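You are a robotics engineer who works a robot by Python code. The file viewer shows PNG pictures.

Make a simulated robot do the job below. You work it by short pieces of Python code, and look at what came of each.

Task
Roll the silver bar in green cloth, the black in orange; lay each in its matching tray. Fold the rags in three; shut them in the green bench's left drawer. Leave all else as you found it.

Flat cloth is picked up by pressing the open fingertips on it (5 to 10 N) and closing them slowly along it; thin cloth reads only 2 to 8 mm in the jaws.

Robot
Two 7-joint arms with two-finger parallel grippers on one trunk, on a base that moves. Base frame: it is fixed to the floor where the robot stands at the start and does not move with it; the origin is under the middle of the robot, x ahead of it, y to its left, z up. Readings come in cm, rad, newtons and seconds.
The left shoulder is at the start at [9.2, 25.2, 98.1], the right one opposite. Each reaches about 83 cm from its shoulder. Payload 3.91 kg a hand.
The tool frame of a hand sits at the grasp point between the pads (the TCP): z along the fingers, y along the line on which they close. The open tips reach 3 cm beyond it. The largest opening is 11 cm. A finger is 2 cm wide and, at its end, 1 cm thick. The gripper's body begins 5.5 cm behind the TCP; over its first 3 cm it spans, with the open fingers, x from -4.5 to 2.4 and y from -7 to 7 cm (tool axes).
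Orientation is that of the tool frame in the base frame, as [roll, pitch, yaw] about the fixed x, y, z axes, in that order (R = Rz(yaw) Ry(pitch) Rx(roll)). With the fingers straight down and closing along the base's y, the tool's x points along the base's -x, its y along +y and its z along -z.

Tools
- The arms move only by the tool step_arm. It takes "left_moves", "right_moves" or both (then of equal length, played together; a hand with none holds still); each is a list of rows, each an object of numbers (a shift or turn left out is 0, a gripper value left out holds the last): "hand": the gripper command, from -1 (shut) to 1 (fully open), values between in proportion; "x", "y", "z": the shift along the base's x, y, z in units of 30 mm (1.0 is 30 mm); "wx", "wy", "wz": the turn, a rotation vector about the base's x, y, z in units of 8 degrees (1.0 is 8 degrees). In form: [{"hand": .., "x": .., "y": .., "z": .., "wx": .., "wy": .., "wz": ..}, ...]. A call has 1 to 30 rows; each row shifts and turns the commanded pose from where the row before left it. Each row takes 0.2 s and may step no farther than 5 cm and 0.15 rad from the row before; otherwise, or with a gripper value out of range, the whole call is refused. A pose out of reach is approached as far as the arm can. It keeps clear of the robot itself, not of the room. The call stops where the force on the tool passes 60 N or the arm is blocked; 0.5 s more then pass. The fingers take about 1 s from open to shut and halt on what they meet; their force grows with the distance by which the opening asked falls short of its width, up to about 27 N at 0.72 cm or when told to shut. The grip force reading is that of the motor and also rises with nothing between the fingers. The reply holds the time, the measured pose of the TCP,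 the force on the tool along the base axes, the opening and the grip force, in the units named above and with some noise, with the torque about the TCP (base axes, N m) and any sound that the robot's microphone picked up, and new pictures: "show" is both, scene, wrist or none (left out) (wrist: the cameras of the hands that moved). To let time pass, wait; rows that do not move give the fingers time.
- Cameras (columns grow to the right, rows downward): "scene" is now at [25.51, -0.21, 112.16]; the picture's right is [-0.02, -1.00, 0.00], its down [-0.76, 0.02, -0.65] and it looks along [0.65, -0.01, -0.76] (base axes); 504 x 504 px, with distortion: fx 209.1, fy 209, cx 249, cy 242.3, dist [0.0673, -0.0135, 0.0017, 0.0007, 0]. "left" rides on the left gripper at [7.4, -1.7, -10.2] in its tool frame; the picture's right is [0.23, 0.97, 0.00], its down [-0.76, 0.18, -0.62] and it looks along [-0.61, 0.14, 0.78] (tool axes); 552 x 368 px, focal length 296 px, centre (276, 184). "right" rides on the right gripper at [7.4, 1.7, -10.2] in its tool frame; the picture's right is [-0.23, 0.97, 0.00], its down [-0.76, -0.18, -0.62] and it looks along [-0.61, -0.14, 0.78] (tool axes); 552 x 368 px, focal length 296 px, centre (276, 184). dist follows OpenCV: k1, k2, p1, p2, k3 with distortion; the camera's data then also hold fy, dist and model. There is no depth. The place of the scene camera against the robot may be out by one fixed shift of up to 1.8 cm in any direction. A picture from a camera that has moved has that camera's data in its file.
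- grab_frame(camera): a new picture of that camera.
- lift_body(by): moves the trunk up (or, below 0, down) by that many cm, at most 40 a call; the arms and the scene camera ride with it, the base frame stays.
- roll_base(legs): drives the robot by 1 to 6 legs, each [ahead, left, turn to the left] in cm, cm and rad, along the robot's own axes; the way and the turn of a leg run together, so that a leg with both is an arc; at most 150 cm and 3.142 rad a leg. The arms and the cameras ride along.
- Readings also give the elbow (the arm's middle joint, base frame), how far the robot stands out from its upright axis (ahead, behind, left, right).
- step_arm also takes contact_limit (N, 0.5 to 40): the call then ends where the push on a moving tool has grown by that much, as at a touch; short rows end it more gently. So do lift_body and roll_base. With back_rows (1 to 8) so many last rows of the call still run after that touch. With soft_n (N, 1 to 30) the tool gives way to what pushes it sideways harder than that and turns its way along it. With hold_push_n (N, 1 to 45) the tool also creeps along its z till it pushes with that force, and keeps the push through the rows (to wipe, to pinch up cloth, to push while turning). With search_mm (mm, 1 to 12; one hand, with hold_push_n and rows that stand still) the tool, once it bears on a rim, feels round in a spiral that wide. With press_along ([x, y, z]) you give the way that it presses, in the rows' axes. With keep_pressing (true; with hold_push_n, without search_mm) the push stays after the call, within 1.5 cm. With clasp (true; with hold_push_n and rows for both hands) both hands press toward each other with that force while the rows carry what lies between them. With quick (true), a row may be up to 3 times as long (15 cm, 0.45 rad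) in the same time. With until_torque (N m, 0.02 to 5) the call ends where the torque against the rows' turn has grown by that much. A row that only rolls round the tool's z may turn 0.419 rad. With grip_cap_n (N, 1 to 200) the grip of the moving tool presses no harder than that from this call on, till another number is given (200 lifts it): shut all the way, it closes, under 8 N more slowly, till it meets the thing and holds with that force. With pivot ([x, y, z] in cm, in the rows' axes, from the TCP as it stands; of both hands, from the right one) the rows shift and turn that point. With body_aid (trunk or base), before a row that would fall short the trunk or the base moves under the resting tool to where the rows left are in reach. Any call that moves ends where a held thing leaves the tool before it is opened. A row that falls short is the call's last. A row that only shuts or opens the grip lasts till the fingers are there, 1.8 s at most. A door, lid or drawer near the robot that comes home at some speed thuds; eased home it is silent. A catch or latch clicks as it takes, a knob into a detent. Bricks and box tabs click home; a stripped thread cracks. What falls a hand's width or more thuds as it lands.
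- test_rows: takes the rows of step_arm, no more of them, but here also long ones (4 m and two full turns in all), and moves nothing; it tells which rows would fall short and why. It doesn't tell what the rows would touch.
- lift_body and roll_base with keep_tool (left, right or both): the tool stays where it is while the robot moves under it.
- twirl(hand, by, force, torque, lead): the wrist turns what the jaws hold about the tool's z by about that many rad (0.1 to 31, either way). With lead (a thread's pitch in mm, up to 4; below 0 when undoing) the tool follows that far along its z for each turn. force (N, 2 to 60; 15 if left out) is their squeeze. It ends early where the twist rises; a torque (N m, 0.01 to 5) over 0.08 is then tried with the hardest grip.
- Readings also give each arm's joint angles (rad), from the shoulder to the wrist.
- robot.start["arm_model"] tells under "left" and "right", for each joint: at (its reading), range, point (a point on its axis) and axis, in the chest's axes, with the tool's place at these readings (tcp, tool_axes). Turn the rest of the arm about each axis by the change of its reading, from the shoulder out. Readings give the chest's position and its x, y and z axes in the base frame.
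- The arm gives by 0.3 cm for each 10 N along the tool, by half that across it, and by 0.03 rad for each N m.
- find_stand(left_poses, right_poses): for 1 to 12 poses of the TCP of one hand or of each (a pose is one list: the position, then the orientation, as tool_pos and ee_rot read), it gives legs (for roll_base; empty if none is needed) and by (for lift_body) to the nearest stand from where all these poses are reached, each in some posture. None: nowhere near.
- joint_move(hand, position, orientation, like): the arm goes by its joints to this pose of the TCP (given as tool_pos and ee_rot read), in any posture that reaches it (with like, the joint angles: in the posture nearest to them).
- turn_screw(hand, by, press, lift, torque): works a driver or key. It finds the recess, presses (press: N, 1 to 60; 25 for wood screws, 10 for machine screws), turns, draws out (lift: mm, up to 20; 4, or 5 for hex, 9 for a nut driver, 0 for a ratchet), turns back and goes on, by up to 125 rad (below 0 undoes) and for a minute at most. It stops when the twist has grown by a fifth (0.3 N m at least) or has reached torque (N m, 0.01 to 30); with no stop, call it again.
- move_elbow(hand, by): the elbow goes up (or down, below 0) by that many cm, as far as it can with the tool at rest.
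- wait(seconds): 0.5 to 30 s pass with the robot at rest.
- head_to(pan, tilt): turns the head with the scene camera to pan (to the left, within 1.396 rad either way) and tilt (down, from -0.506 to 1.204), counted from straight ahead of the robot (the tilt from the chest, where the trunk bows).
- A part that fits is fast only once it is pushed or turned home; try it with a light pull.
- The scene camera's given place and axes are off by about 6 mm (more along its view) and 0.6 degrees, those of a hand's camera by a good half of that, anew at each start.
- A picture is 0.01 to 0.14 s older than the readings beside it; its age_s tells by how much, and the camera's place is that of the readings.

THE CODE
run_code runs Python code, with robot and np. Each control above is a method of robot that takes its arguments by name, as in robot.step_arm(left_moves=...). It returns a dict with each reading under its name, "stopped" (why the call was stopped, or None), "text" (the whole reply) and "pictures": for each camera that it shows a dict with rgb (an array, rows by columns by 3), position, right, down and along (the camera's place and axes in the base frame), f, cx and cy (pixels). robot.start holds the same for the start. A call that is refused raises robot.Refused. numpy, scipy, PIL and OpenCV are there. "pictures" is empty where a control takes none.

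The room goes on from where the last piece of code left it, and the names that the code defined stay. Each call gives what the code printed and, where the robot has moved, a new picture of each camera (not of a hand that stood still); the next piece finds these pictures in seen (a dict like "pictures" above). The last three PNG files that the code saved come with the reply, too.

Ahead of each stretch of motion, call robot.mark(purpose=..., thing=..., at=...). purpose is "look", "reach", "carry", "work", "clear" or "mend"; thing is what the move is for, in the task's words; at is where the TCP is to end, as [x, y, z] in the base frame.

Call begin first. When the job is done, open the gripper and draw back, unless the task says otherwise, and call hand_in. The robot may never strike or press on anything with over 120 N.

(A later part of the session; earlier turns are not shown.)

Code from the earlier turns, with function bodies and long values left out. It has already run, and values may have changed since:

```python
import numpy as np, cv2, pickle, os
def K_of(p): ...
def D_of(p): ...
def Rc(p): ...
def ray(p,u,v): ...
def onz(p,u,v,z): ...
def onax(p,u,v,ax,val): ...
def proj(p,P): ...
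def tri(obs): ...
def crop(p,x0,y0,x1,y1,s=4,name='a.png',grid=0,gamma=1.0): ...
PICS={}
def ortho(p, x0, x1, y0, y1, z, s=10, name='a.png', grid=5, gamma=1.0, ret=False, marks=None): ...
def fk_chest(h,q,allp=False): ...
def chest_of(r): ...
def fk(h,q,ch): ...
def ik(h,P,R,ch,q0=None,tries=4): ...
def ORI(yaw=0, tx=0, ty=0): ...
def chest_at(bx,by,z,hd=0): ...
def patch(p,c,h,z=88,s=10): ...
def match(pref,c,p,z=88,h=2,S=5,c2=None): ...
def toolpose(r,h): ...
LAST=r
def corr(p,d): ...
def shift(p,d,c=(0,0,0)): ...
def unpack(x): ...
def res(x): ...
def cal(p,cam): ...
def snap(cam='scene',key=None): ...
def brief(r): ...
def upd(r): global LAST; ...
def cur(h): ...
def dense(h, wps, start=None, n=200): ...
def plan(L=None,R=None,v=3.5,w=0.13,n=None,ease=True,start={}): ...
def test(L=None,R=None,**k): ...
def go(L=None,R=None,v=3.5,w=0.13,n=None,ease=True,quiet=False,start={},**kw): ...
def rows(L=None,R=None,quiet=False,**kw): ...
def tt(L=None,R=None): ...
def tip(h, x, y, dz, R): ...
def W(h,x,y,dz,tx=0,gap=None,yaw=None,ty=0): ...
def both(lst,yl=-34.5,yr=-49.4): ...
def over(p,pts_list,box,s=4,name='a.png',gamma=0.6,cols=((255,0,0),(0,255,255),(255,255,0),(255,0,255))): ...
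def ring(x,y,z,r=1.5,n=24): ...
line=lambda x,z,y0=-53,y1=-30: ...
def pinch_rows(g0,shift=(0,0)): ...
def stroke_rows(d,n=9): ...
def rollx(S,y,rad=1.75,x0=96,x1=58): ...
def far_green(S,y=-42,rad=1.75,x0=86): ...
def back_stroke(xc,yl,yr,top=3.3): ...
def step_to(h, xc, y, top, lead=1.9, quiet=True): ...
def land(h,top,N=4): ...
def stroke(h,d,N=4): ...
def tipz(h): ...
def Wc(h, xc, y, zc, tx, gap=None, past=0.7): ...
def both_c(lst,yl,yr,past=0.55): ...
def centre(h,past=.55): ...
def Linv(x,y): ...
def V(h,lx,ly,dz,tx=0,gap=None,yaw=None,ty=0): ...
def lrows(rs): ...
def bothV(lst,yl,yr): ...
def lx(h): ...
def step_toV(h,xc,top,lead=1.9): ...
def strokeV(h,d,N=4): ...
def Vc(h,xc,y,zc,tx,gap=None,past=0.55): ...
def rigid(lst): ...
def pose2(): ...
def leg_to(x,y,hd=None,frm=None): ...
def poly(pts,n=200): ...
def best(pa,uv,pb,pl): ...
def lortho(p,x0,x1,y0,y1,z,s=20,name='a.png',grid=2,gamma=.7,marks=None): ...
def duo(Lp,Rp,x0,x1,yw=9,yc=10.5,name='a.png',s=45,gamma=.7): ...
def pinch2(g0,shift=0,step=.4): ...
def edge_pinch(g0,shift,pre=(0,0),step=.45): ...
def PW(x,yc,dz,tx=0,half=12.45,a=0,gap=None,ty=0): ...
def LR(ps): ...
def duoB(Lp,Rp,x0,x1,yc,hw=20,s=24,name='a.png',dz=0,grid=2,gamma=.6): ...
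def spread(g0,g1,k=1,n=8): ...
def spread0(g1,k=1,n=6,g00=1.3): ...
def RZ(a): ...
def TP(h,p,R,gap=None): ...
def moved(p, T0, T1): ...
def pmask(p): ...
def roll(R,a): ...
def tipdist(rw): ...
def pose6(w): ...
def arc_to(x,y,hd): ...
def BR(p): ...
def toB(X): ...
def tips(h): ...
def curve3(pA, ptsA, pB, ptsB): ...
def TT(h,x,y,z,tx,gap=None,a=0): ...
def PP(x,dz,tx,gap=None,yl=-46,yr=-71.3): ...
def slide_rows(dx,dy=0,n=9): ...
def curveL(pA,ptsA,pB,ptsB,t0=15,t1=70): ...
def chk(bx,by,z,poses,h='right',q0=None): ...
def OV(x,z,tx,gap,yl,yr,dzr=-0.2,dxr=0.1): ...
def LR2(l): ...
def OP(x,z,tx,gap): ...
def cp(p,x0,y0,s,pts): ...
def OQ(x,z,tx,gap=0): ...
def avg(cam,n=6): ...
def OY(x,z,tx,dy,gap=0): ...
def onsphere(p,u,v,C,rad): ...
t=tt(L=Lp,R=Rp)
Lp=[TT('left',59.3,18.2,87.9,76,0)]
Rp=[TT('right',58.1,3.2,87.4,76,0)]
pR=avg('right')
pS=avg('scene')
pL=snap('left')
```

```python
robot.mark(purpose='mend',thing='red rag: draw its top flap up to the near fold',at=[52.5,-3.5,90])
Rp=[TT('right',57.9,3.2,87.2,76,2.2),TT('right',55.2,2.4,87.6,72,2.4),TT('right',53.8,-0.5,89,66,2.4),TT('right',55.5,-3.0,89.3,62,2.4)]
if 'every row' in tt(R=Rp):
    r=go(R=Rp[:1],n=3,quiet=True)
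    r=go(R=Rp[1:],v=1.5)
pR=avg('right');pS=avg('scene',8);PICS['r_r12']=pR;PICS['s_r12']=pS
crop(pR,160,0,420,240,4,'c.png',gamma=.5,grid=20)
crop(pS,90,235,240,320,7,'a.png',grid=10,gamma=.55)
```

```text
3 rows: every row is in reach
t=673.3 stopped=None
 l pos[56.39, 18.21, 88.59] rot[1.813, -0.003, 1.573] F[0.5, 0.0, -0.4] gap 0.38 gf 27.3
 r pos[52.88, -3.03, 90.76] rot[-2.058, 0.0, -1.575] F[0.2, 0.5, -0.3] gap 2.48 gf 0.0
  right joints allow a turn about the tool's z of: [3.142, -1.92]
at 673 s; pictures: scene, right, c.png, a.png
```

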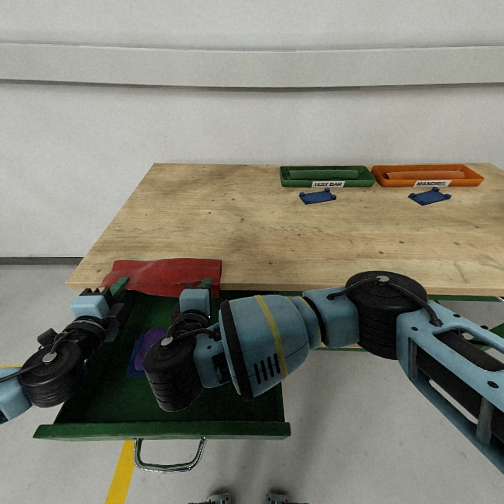

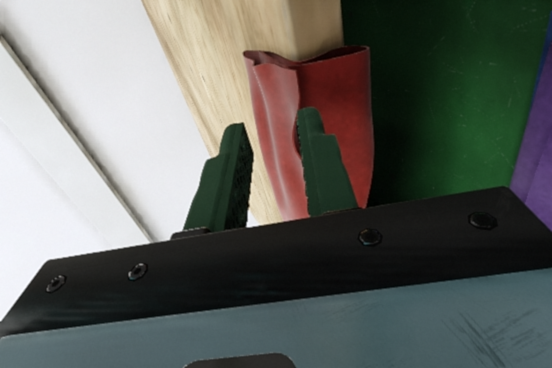

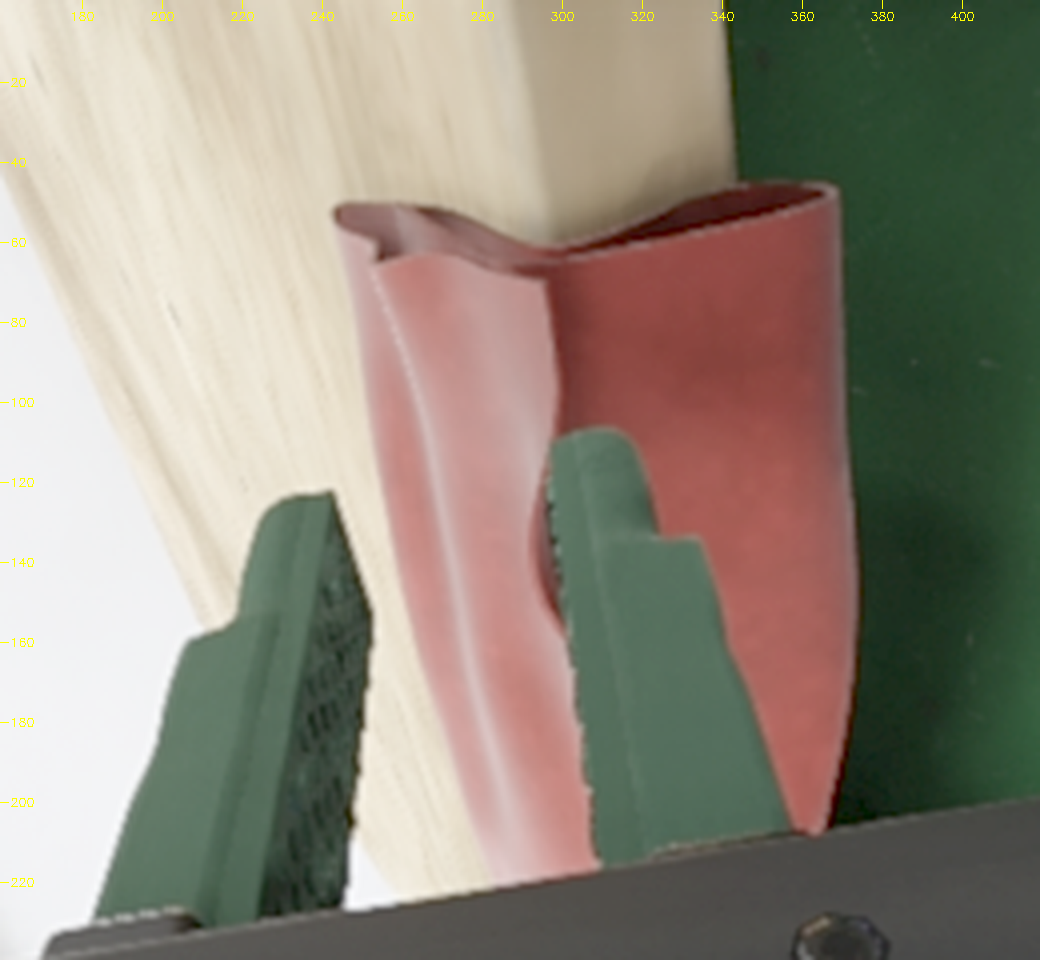

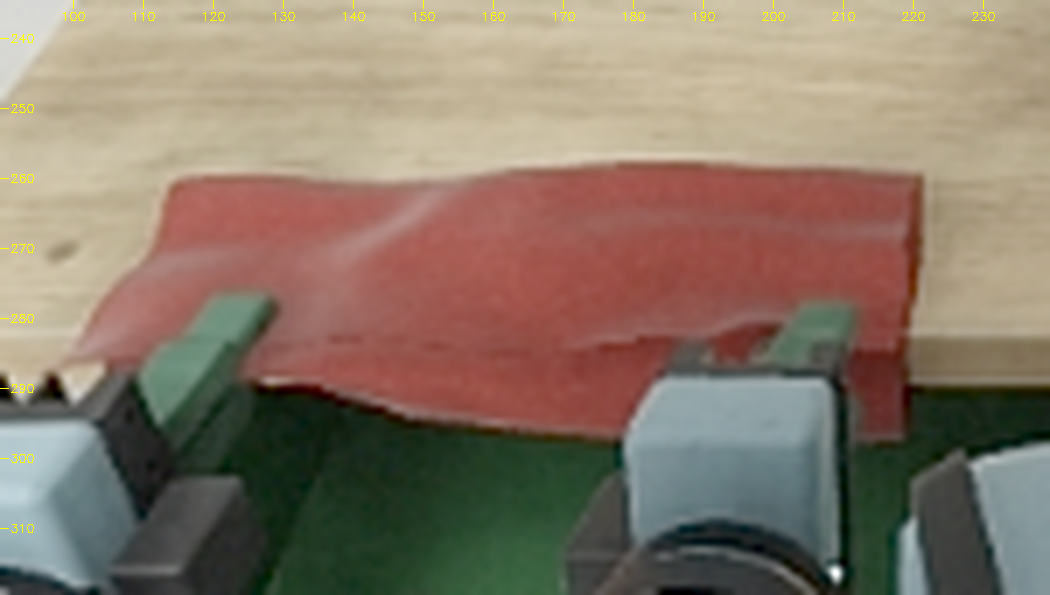

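```python
for nm,a,b in [('near corner',(368,48),(218.7,297.5)),('flap corner',(295.5,69.5),(217.5,284.7)),('far corner',(243,52),(221,259.5)),('ridge',(253,65),(218.5,267.5))]:
    print(nm,tri([(pR,)+a,(pS,)+b]))
print('edge',tri([(pR,295,60),(pS,219.3,282.5)]),onax(pR,343,40,0,58.5),onax(pR,293,40,0,58.5))
ortho(pS,50,72,-12,27,86.8,26,'a.png',grid=5,gamma=0.6)
ortho(PICS['s_r0'],60,125,-55,5,86.3,14,'b.png',grid=5,gamma=0.7)
```

```text
near corner (array([56.51, -4.85, 82.62]), [array([-0.6, -1.2]), array([-0.3,  0.1])])
flap corner (array([58.04, -4.75, 86.4 ]), [array([-0.5, -1. ]), array([-0.2,  0.1])])
far corner (array([66.7 , -4.68, 86.14]), [array([-1. , -2.4]), array([-0.6,  0.1])])
ridge (array([63.23, -4.43, 86.88]), [array([-0.9, -2. ]), array([-0.5,  0.1])])
edge (array([59.09, -4.98, 85.79]), [array([-1. , -2.2]), array([-0.5,  0.2])]) [58.5  -5.04 82.7 ] [58.5  -6.07 85.96]
at 673 s; pictures: a.png, b.png
```

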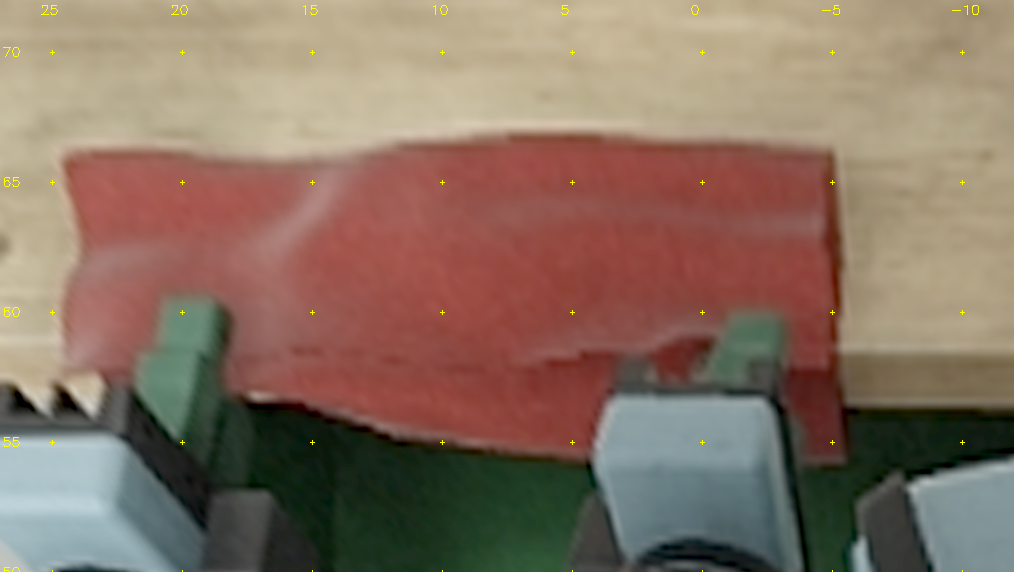

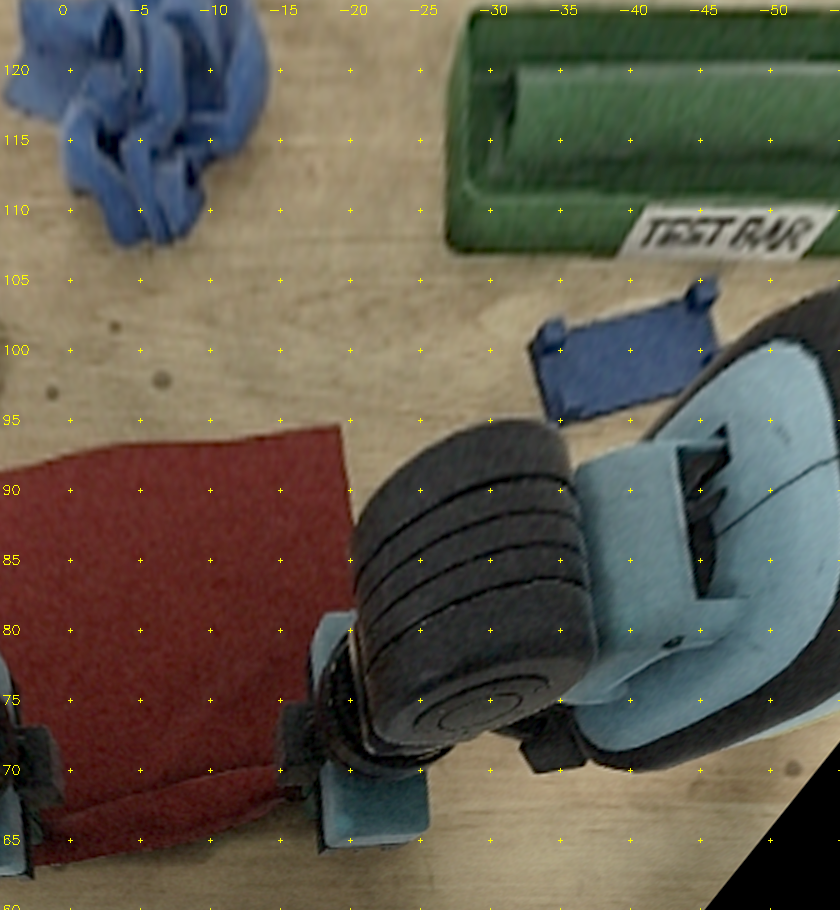

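```python
Rp=[TT('right',58.5,-2.2,91,36,1.0),W('right',61.3,-1.6,3.4,10,0),W('right',61.6,-1.5,0.75,4,0)]
if 'every row' in tt(R=Rp+[W('right',66,-0.3,0.4,4,0),W('right',63,-0.6,0.4,3,6)]):
    robot.mark(purpose='mend',thing='red rag: slide its right end back onto the bench',at=[65.8,-0.4,89.3])
    r=go(R=Rp,v=1.8)
    r=rows(R=[{},{}]+slide_rows(4.4,1.0,6),hold_push_n=3,press_along=[0,0,-1])
    print(tips('right'))
pR=avg('right');pS=avg('scene',8)
crop(pR,160,0,460,240,4,'c.png',gamma=.6,grid=20)
ortho(pS,50,76,-12,27,86.8,26,'a.png',grid=5,gamma=0.6)
```

```text
9 rows: right hand would fall short: row 8 (row 8: the arm would meet the robot's body; short by 1.0 cm and 0.017 rad; another posture of the arm reaches the last pose; with body_aid the robot looks for a place from which the rows are in reach)
at 673 s; pictures: scene, c.png, a.png
```

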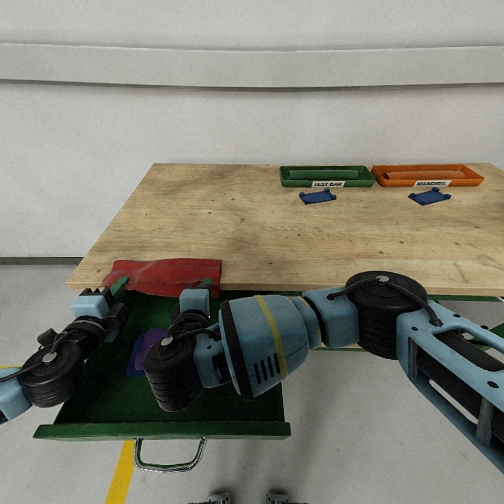

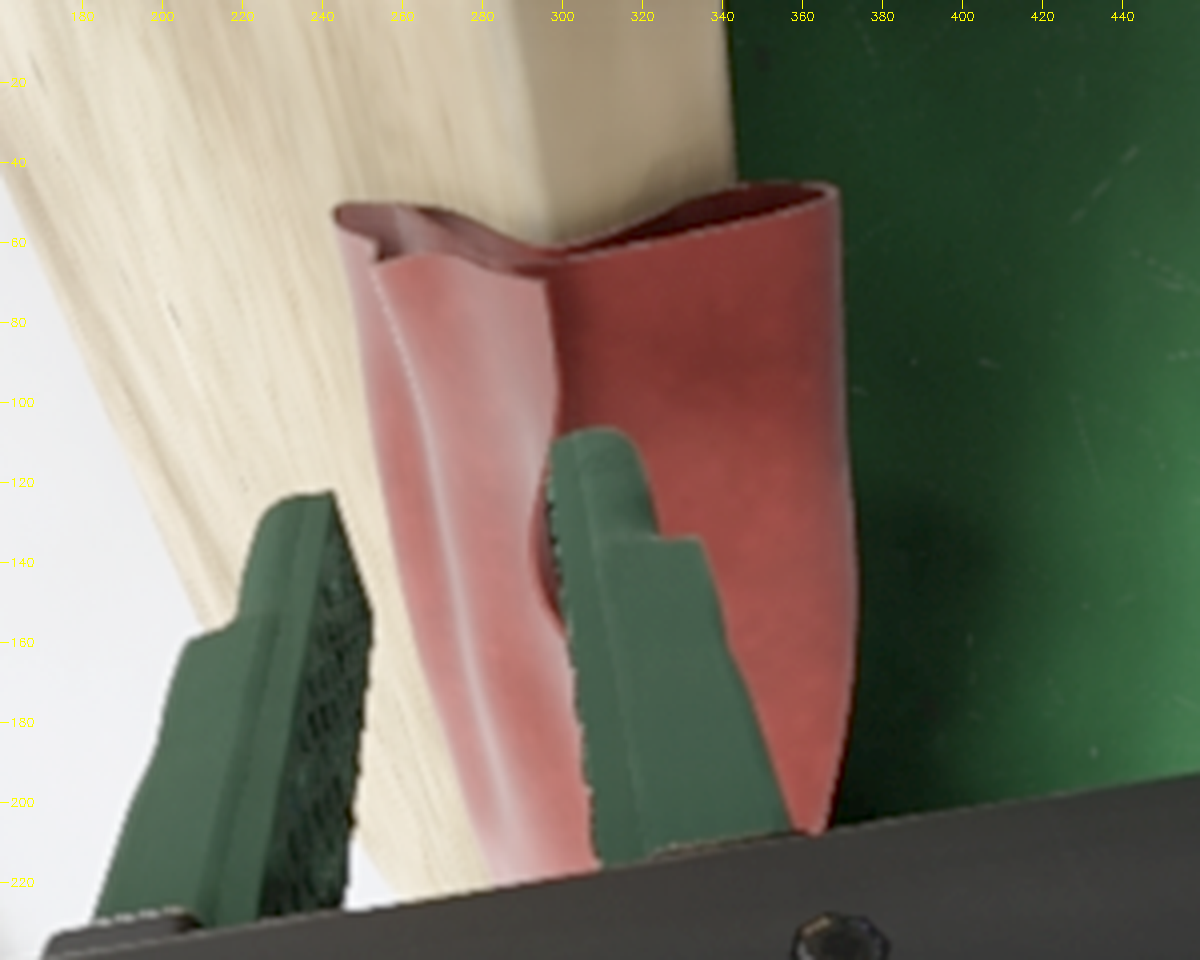

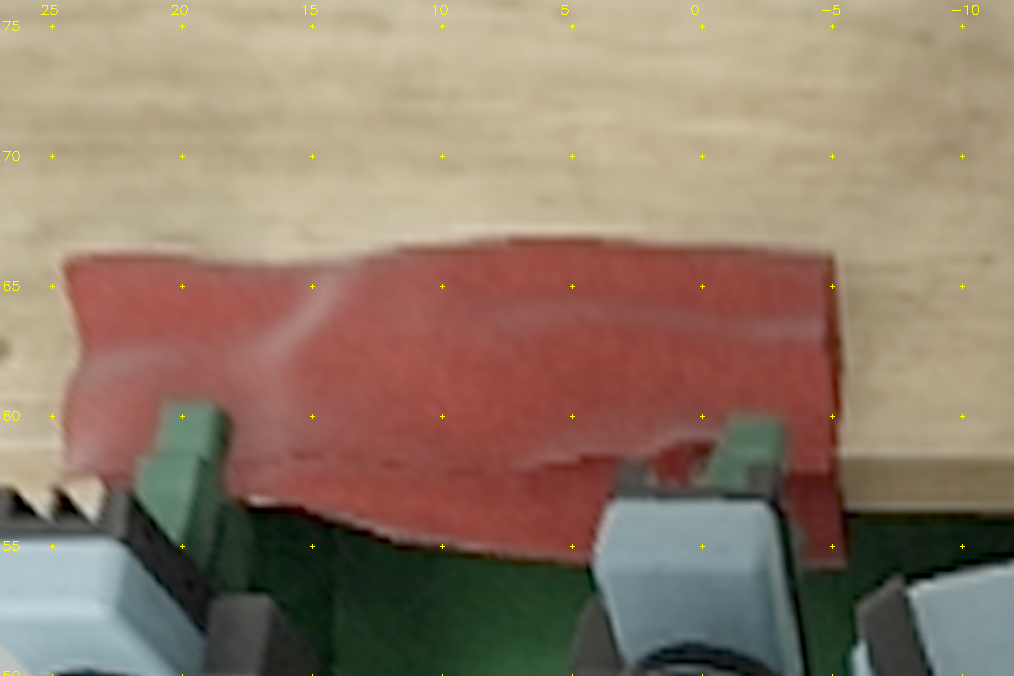

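```python
robot.mark(purpose='mend',thing='red rag: step in front of it',at=[52.9,-3,90.8])
r=upd(robot.roll_base(legs=[leg_to(8,1.5,0)],keep_tool='both'));brief(r);print(pose2(),tips('left'),tips('right'))
if 'every row' in tt(R=Rp+[W('right',66,-0.3,0.4,4,0),W('right',63,-0.6,0.4,3,6)]):
    robot.mark(purpose='mend',thing='red rag: slide its right end back onto the bench',at=[65.8,-0.4,89.3])
    r=go(R=Rp,v=1.8)
    r=rows(R=[{},{}]+slide_rows(4.4,1.0,6),hold_push_n=3,press_along=[0,0,-1])
    print(tips('right'))
pR=avg('right');pS=avg('scene',8)
crop(pR,160,0,460,240,4,'c.png',gamma=.6,grid=20)
ortho(pS,50,76,-12,27,86.8,26,'a.png',grid=5,gamma=0.6)
```

```text
t=677.0 stopped=None
 l pos[56.35, 18.61, 88.6] rot[1.815, -0.003, 1.576] F[0.3, 0.0, 0.1] gap 0.38 gf 26.9
 r pos[52.86, -2.59, 90.7] rot[-2.054, 0.0, -1.571] F[0.2, 0.7, -0.4] gap 2.48 gf 0.0
[7.52 1.71 0.  ] [59.26 18.63 87.87] [55.52 -2.59 89.31]
9 rows: every row is in reach
t=679.6 stopped=None
 l pos[56.37, 18.64, 88.6] rot[1.815, -0.003, 1.576] F[0.1, -0.1, -0.1] gap 0.38 gf 27.2
 r pos[61.34, -1.44, 89.58] rot[-3.074, 0.0, -1.567] F[0.0, 0.4, -0.1] gap 0.00 gf 21.2
  right joints allow a turn about the tool's z of: [3.84, -2.618]
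t=682.4 stopped=None
 l pos[56.34, 18.62, 88.61] rot[1.813, -0.003, 1.576] F[0.0, -0.2, 0.0] gap 0.38 gf 27.2
 r pos[65.68, -0.46, 89.2] rot[-3.074, -0.002, -1.571] F[-1.1, 0.4, 2.9] gap 0.00 gf 21.1
  right joints allow a turn about the tool's z of: [4.014, -2.443]
[65.88 -0.47 86.21]
at 683 s; pictures: scene, right, left, c.png, a.png
```

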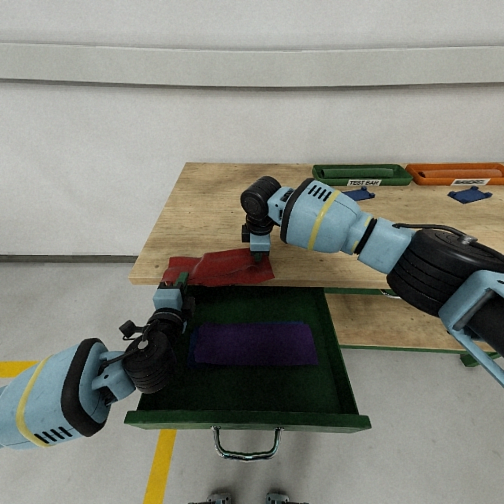

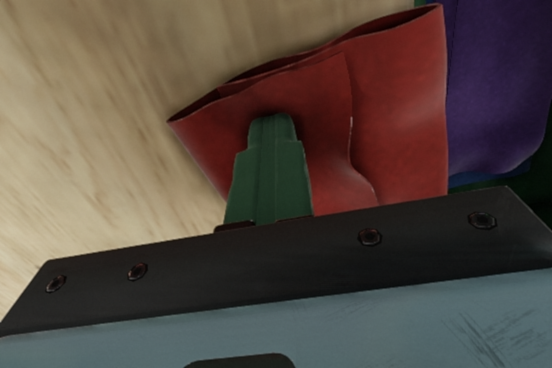

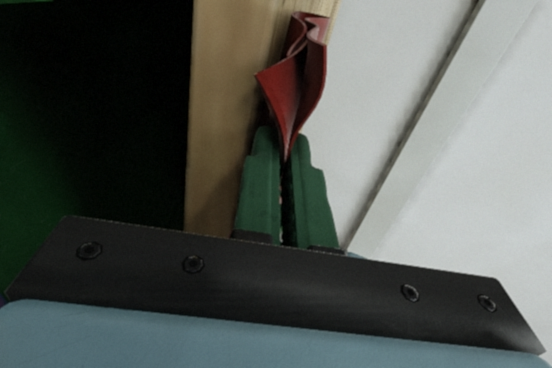

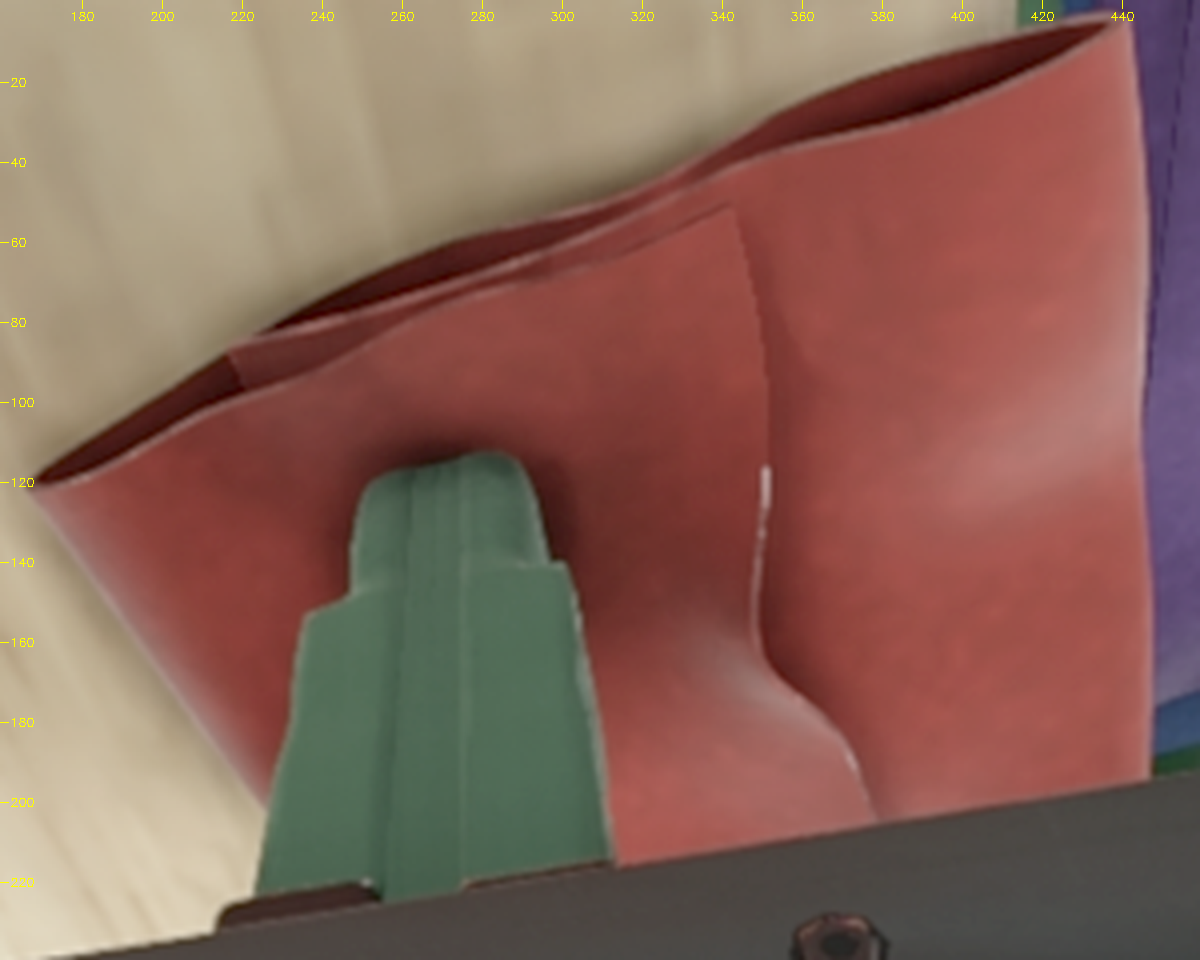

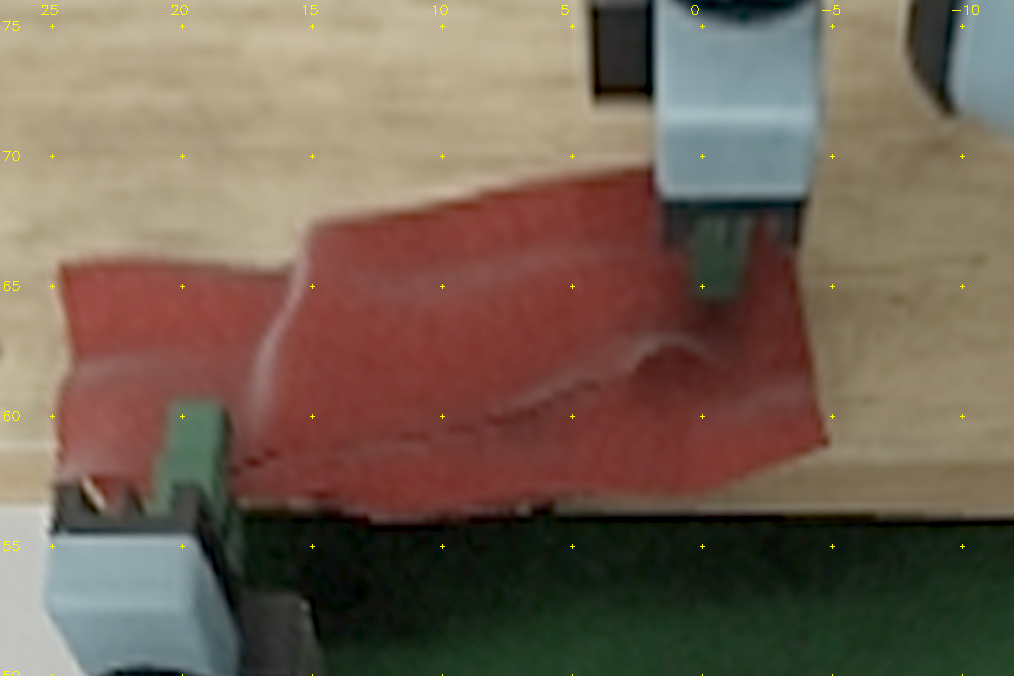

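```python
r=rows(R=[dict(x=0.4),dict(x=0.5),dict(x=0.3)],hold_push_n=3,press_along=[0,0,-1],quiet=True)
r=go(L=[TT('left',62.0,19.3,88.0,76,0)],v=1.0,contact_limit=4,quiet=True)
pS=avg('scene',6);ortho(pS,50,76,-12,27,86.8,26,'a.png',grid=5,gamma=0.6)
robot.mark(purpose='mend',thing='red rag: draw its top flap up to the near fold',at=[63,-0.6,89.4])
r=go(R=[W('right',66.9,-0.5,2.4,4,0.6),W('right',63.2,-0.7,2.4,2.6,6.5)],v=1.0)
pR=avg('right');crop(pR,130,0,480,240,3,'c.png',gamma=.6,grid=20)
```

```text
t=687.7 stopped=None
 l pos[59.06, 19.26, 88.75] rot[1.813, -0.003, 1.576] F[-0.2, 0.1, -0.2] gap 0.38 gf 26.6
 r pos[63.1, -0.7, 91.18] rot[-3.096, -0.002, -1.569] F[0.1, 0.4, -0.3] gap 6.53 gf 0.0
  right joints allow a turn about the tool's z of: [3.84, -2.443]
at 688 s; pictures: scene, right, left, a.png, c.png
```

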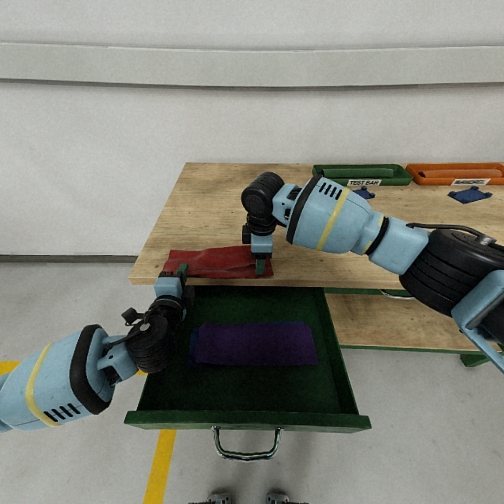

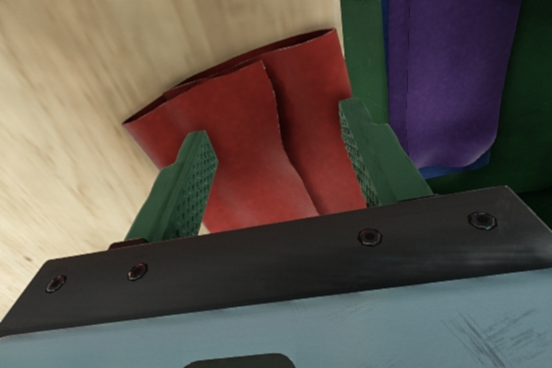

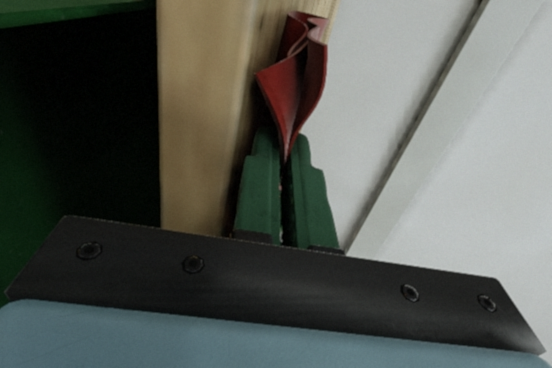

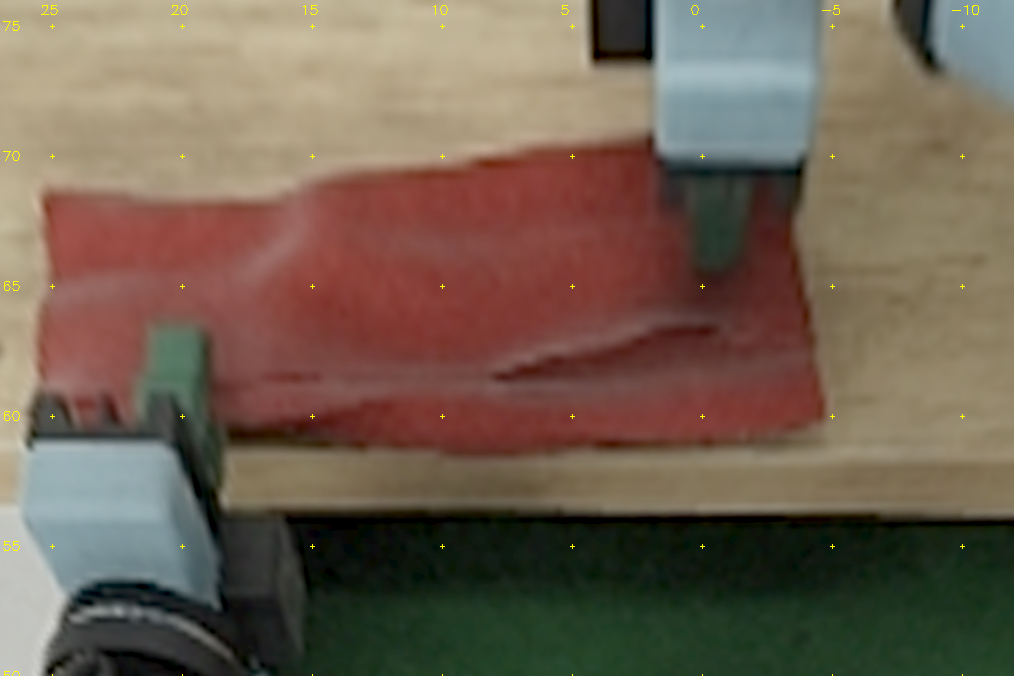

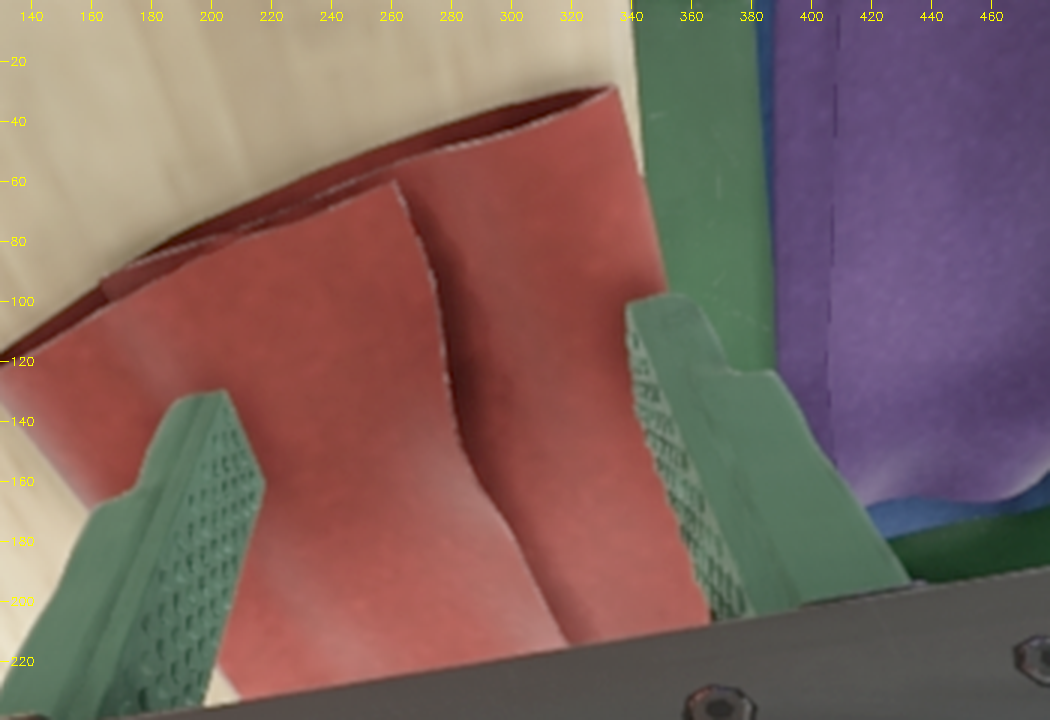

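```python
r=go(R=[W('right',63.45,-0.7,0.6,2.5,6.5)],v=0.9,quiet=True)
r=rows(R=[{}]*6,hold_push_n=2.5,press_along=[0,0,-1]);print(tips('right'),r['right_torque'])
pR0=avg('right');PICS['r_f0']=pR0
def near_pose(N,g,t):
    a=np.radians(t);c=N+(g/2+.5)*np.array([np.cos(a),0,np.sin(a)]);return TT('right',c[0],c[1],c[2],t,g)
def lean(h):
    z=cur(h)[1][:,2];return np.degrees(np.arctan2(z[0],-z[2]))
t0=lean('right');a=np.radians(t0);NF=tips('right')-(LAST['right_finger_gap']/2+.5)*np.array([np.cos(a),0,np.sin(a)]);print(t0,NF)
r=go(R=[near_pose(NF,5.0,t0*7.5/6.0)],n=5);print(r['right_torque'])
pR=avg('right');crop(pR0,100,0,420,240,3,'b.png',gamma=.6,grid=20);crop(pR,100,0,420,240,3,'c.png',gamma=.6,grid=20)
pS=avg('scene',6);ortho(pS,50,76,-12,27,86.8,26,'a.png',grid=5,gamma=0.6)
```

```text
t=690.2 stopped=None
 l pos[59.05, 19.26, 88.72] rot[1.815, -0.003, 1.576] F[-0.2, 0.1, -0.2] gap 0.38 gf 26.5
 r pos[63.34, -0.72, 89.16] rot[-3.099, -0.002, -1.569] F[0.3, 0.1, 2.5] gap 6.53 gf 0.1
  right joints allow a turn about the tool's z of: [4.014, -2.443]
[63.47 -0.73 86.16] [-0.1, 0.06, 0.03]
2.440585702098504 [59.71 -0.73 86.  ]
t=691.5 stopped=None
 l pos[59.06, 19.26, 88.75] rot[1.813, -0.003, 1.576] F[0.1, -0.3, -0.2] gap 0.38 gf 26.7
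 r pos[62.64, -0.67, 89.14] rot[-3.093, 0.004, -1.576] F[1.1, 0.4, 2.5] gap 4.81 gf 0.1
  right joints allow a turn about the tool's z of: [4.014, -2.443]
[-0.1, 0.02, 0.02]
at 691 s; pictures: scene, right, b.png, c.png, a.png
```

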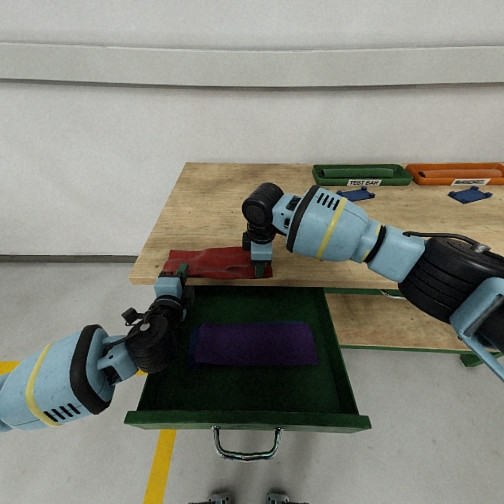

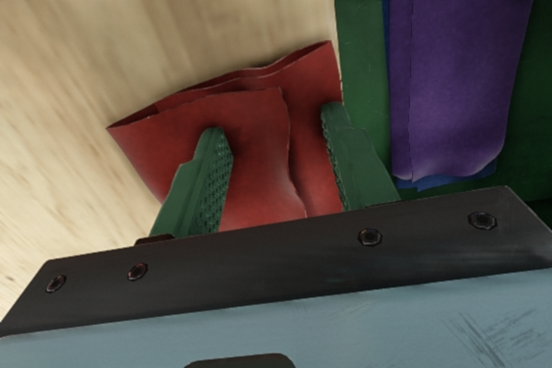

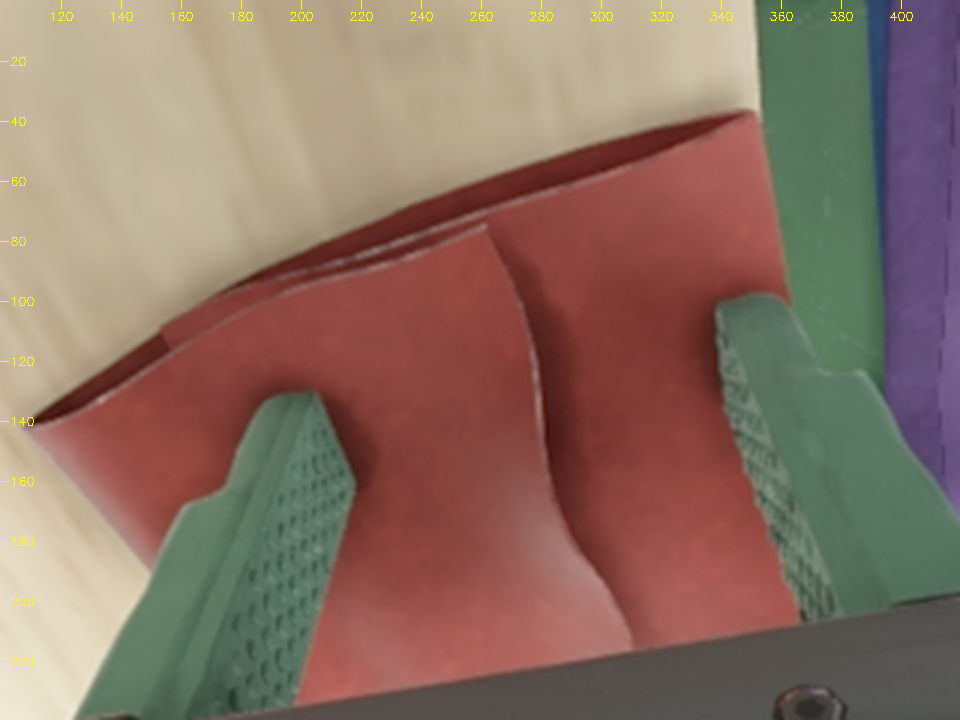

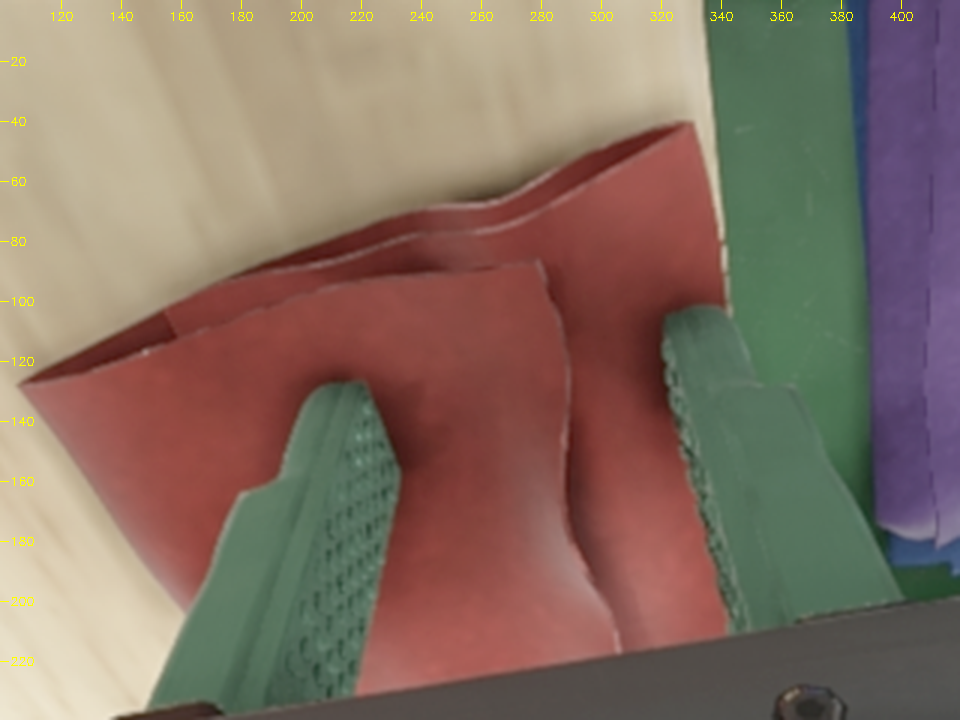

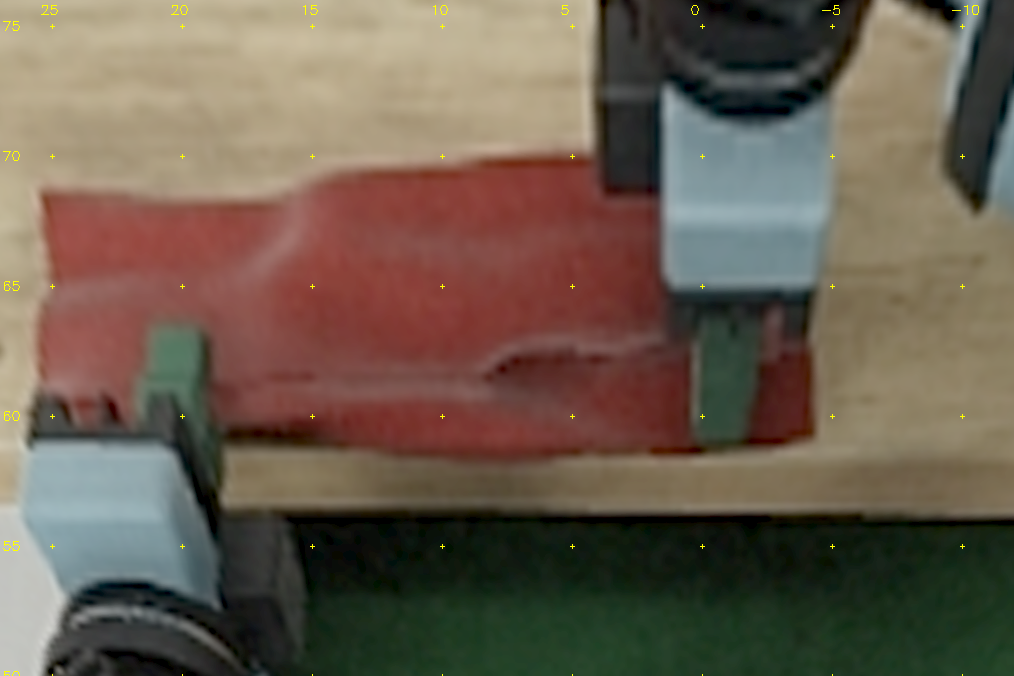

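```python
t0=lean('right');a=np.radians(t0);NF=tips('right')-(LAST['right_finger_gap']/2+.5)*np.array([np.cos(a),0,np.sin(a)]);print(t0,NF)
r=go(R=[near_pose(NF,5.0,t0+2.6)],n=3);print(r['right_torque'],lean('right'))
pR=avg('right');crop(pR,100,0,420,240,3,'c.png',gamma=.6,grid=20)
pS=avg('scene',6);ortho(pS,50,76,-12,27,86.8,26,'a.png',grid=5,gamma=0.6)
```

```text
2.7853283485689904 [59.88 -0.66 86.  ]
t=692.6 stopped=None
 l pos[59.06, 19.26, 88.75] rot[1.813, -0.003, 1.576] F[-0.2, 0.0, -0.2] gap 0.38 gf 27.0
 r pos[62.53, -0.76, 89.25] rot[-3.045, 0.003, -1.575] F[0.6, 0.3, 2.4] gap 5.02 gf 0.0
  right joints allow a turn about the tool's z of: [4.014, -2.618]
[-0.05, 0.09, 0.01] 5.535043374558873
at 693 s; pictures: scene, c.png, a.png
```

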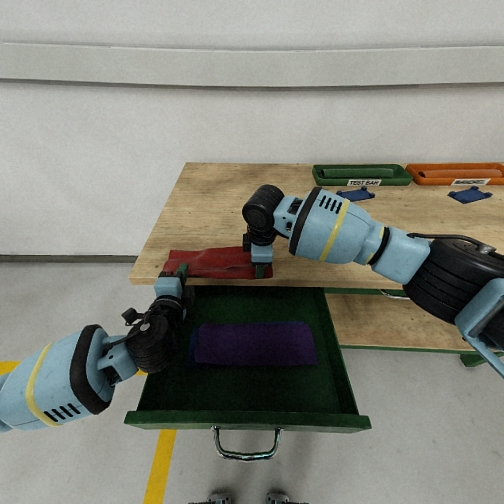

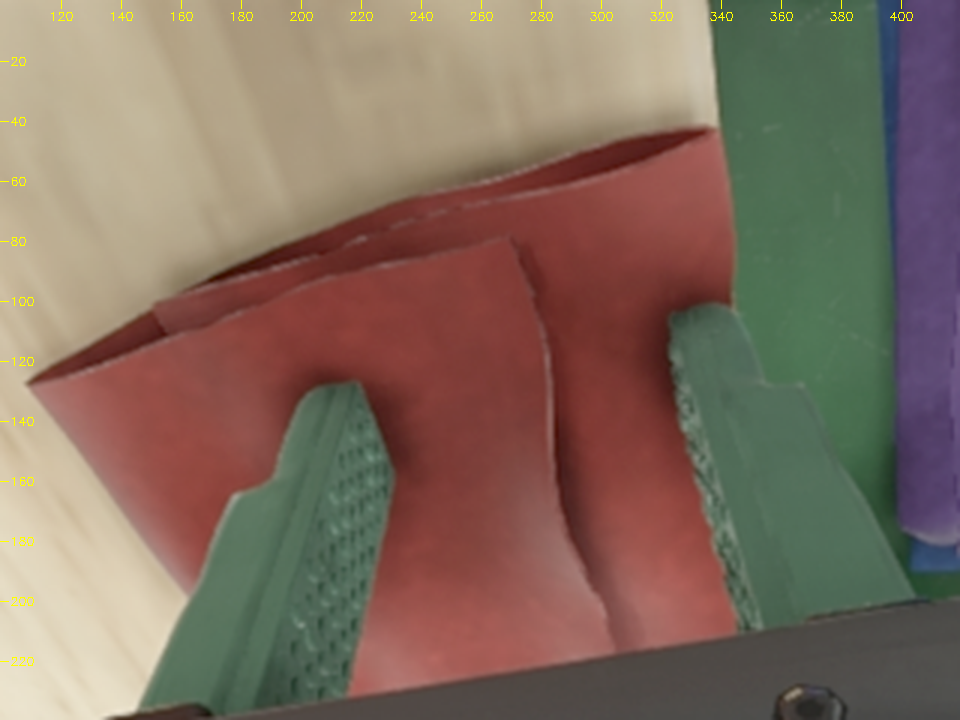

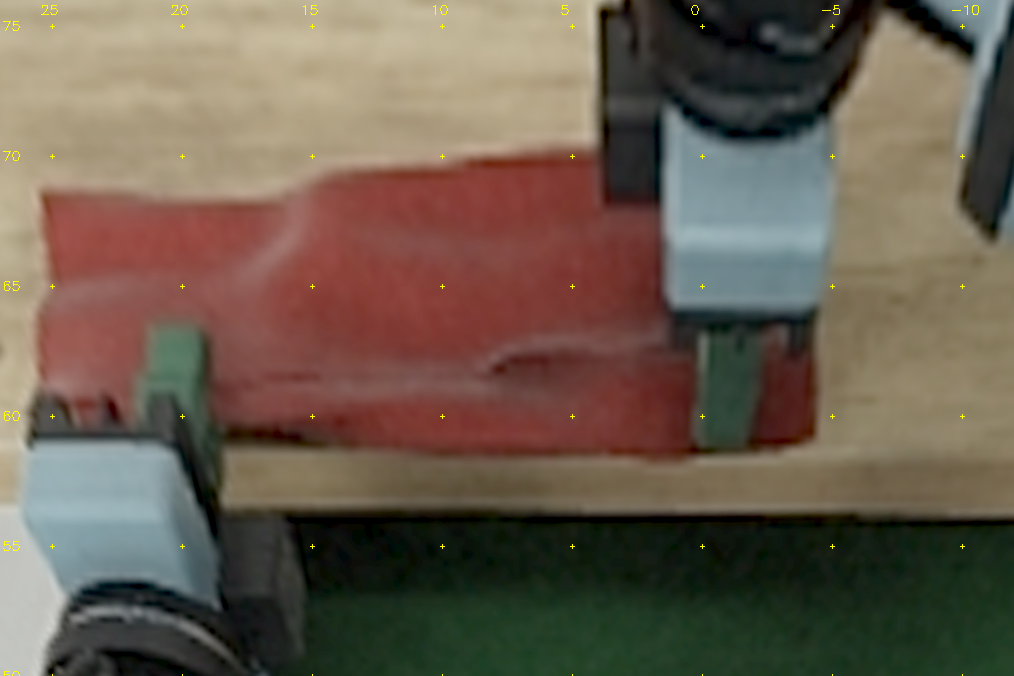

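```python
def NFnow():
    t0=lean('right');a=np.radians(t0);return tips('right')-(LAST['right_finger_gap']/2+.5)*np.array([np.cos(a),0,np.sin(a)])
NF=NFnow();print(NF)
def np2(g,dz): return near_pose(NF,g,np.degrees(np.arcsin(dz/(g+1))))
r=go(R=[np2(4.4,0.48),np2(3.7,0.47),np2(3.0,0.46)],n=6,ease=False);print(r['right_torque'],lean('right'),NFnow())
pR=avg('right');crop(pR,100,0,420,240,3,'c.png',gamma=.6,grid=20)
pS=avg('scene',6);ortho(pS,50,76,-12,27,86.8,26,'a.png',grid=5,gamma=0.6)
```

```text
[59.82 -0.75 85.97]
t=694.1 stopped=None
 l pos[59.06, 19.26, 88.75] rot[1.813, -0.003, 1.576] F[-0.1, -0.2, -0.4] gap 0.38 gf 27.1
 r pos[61.47, -0.69, 89.2] rot[-3.023, -0.003, -1.566] F[0.7, 0.9, 1.2] gap 2.78 gf 0.2
  right joints allow a turn about the tool's z of: [4.014, -2.618]
[-0.08, 0.04, 0.0] 6.795624281854506 [59.95 -0.7  86.  ]
at 694 s; pictures: scene, right, c.png, a.png
```

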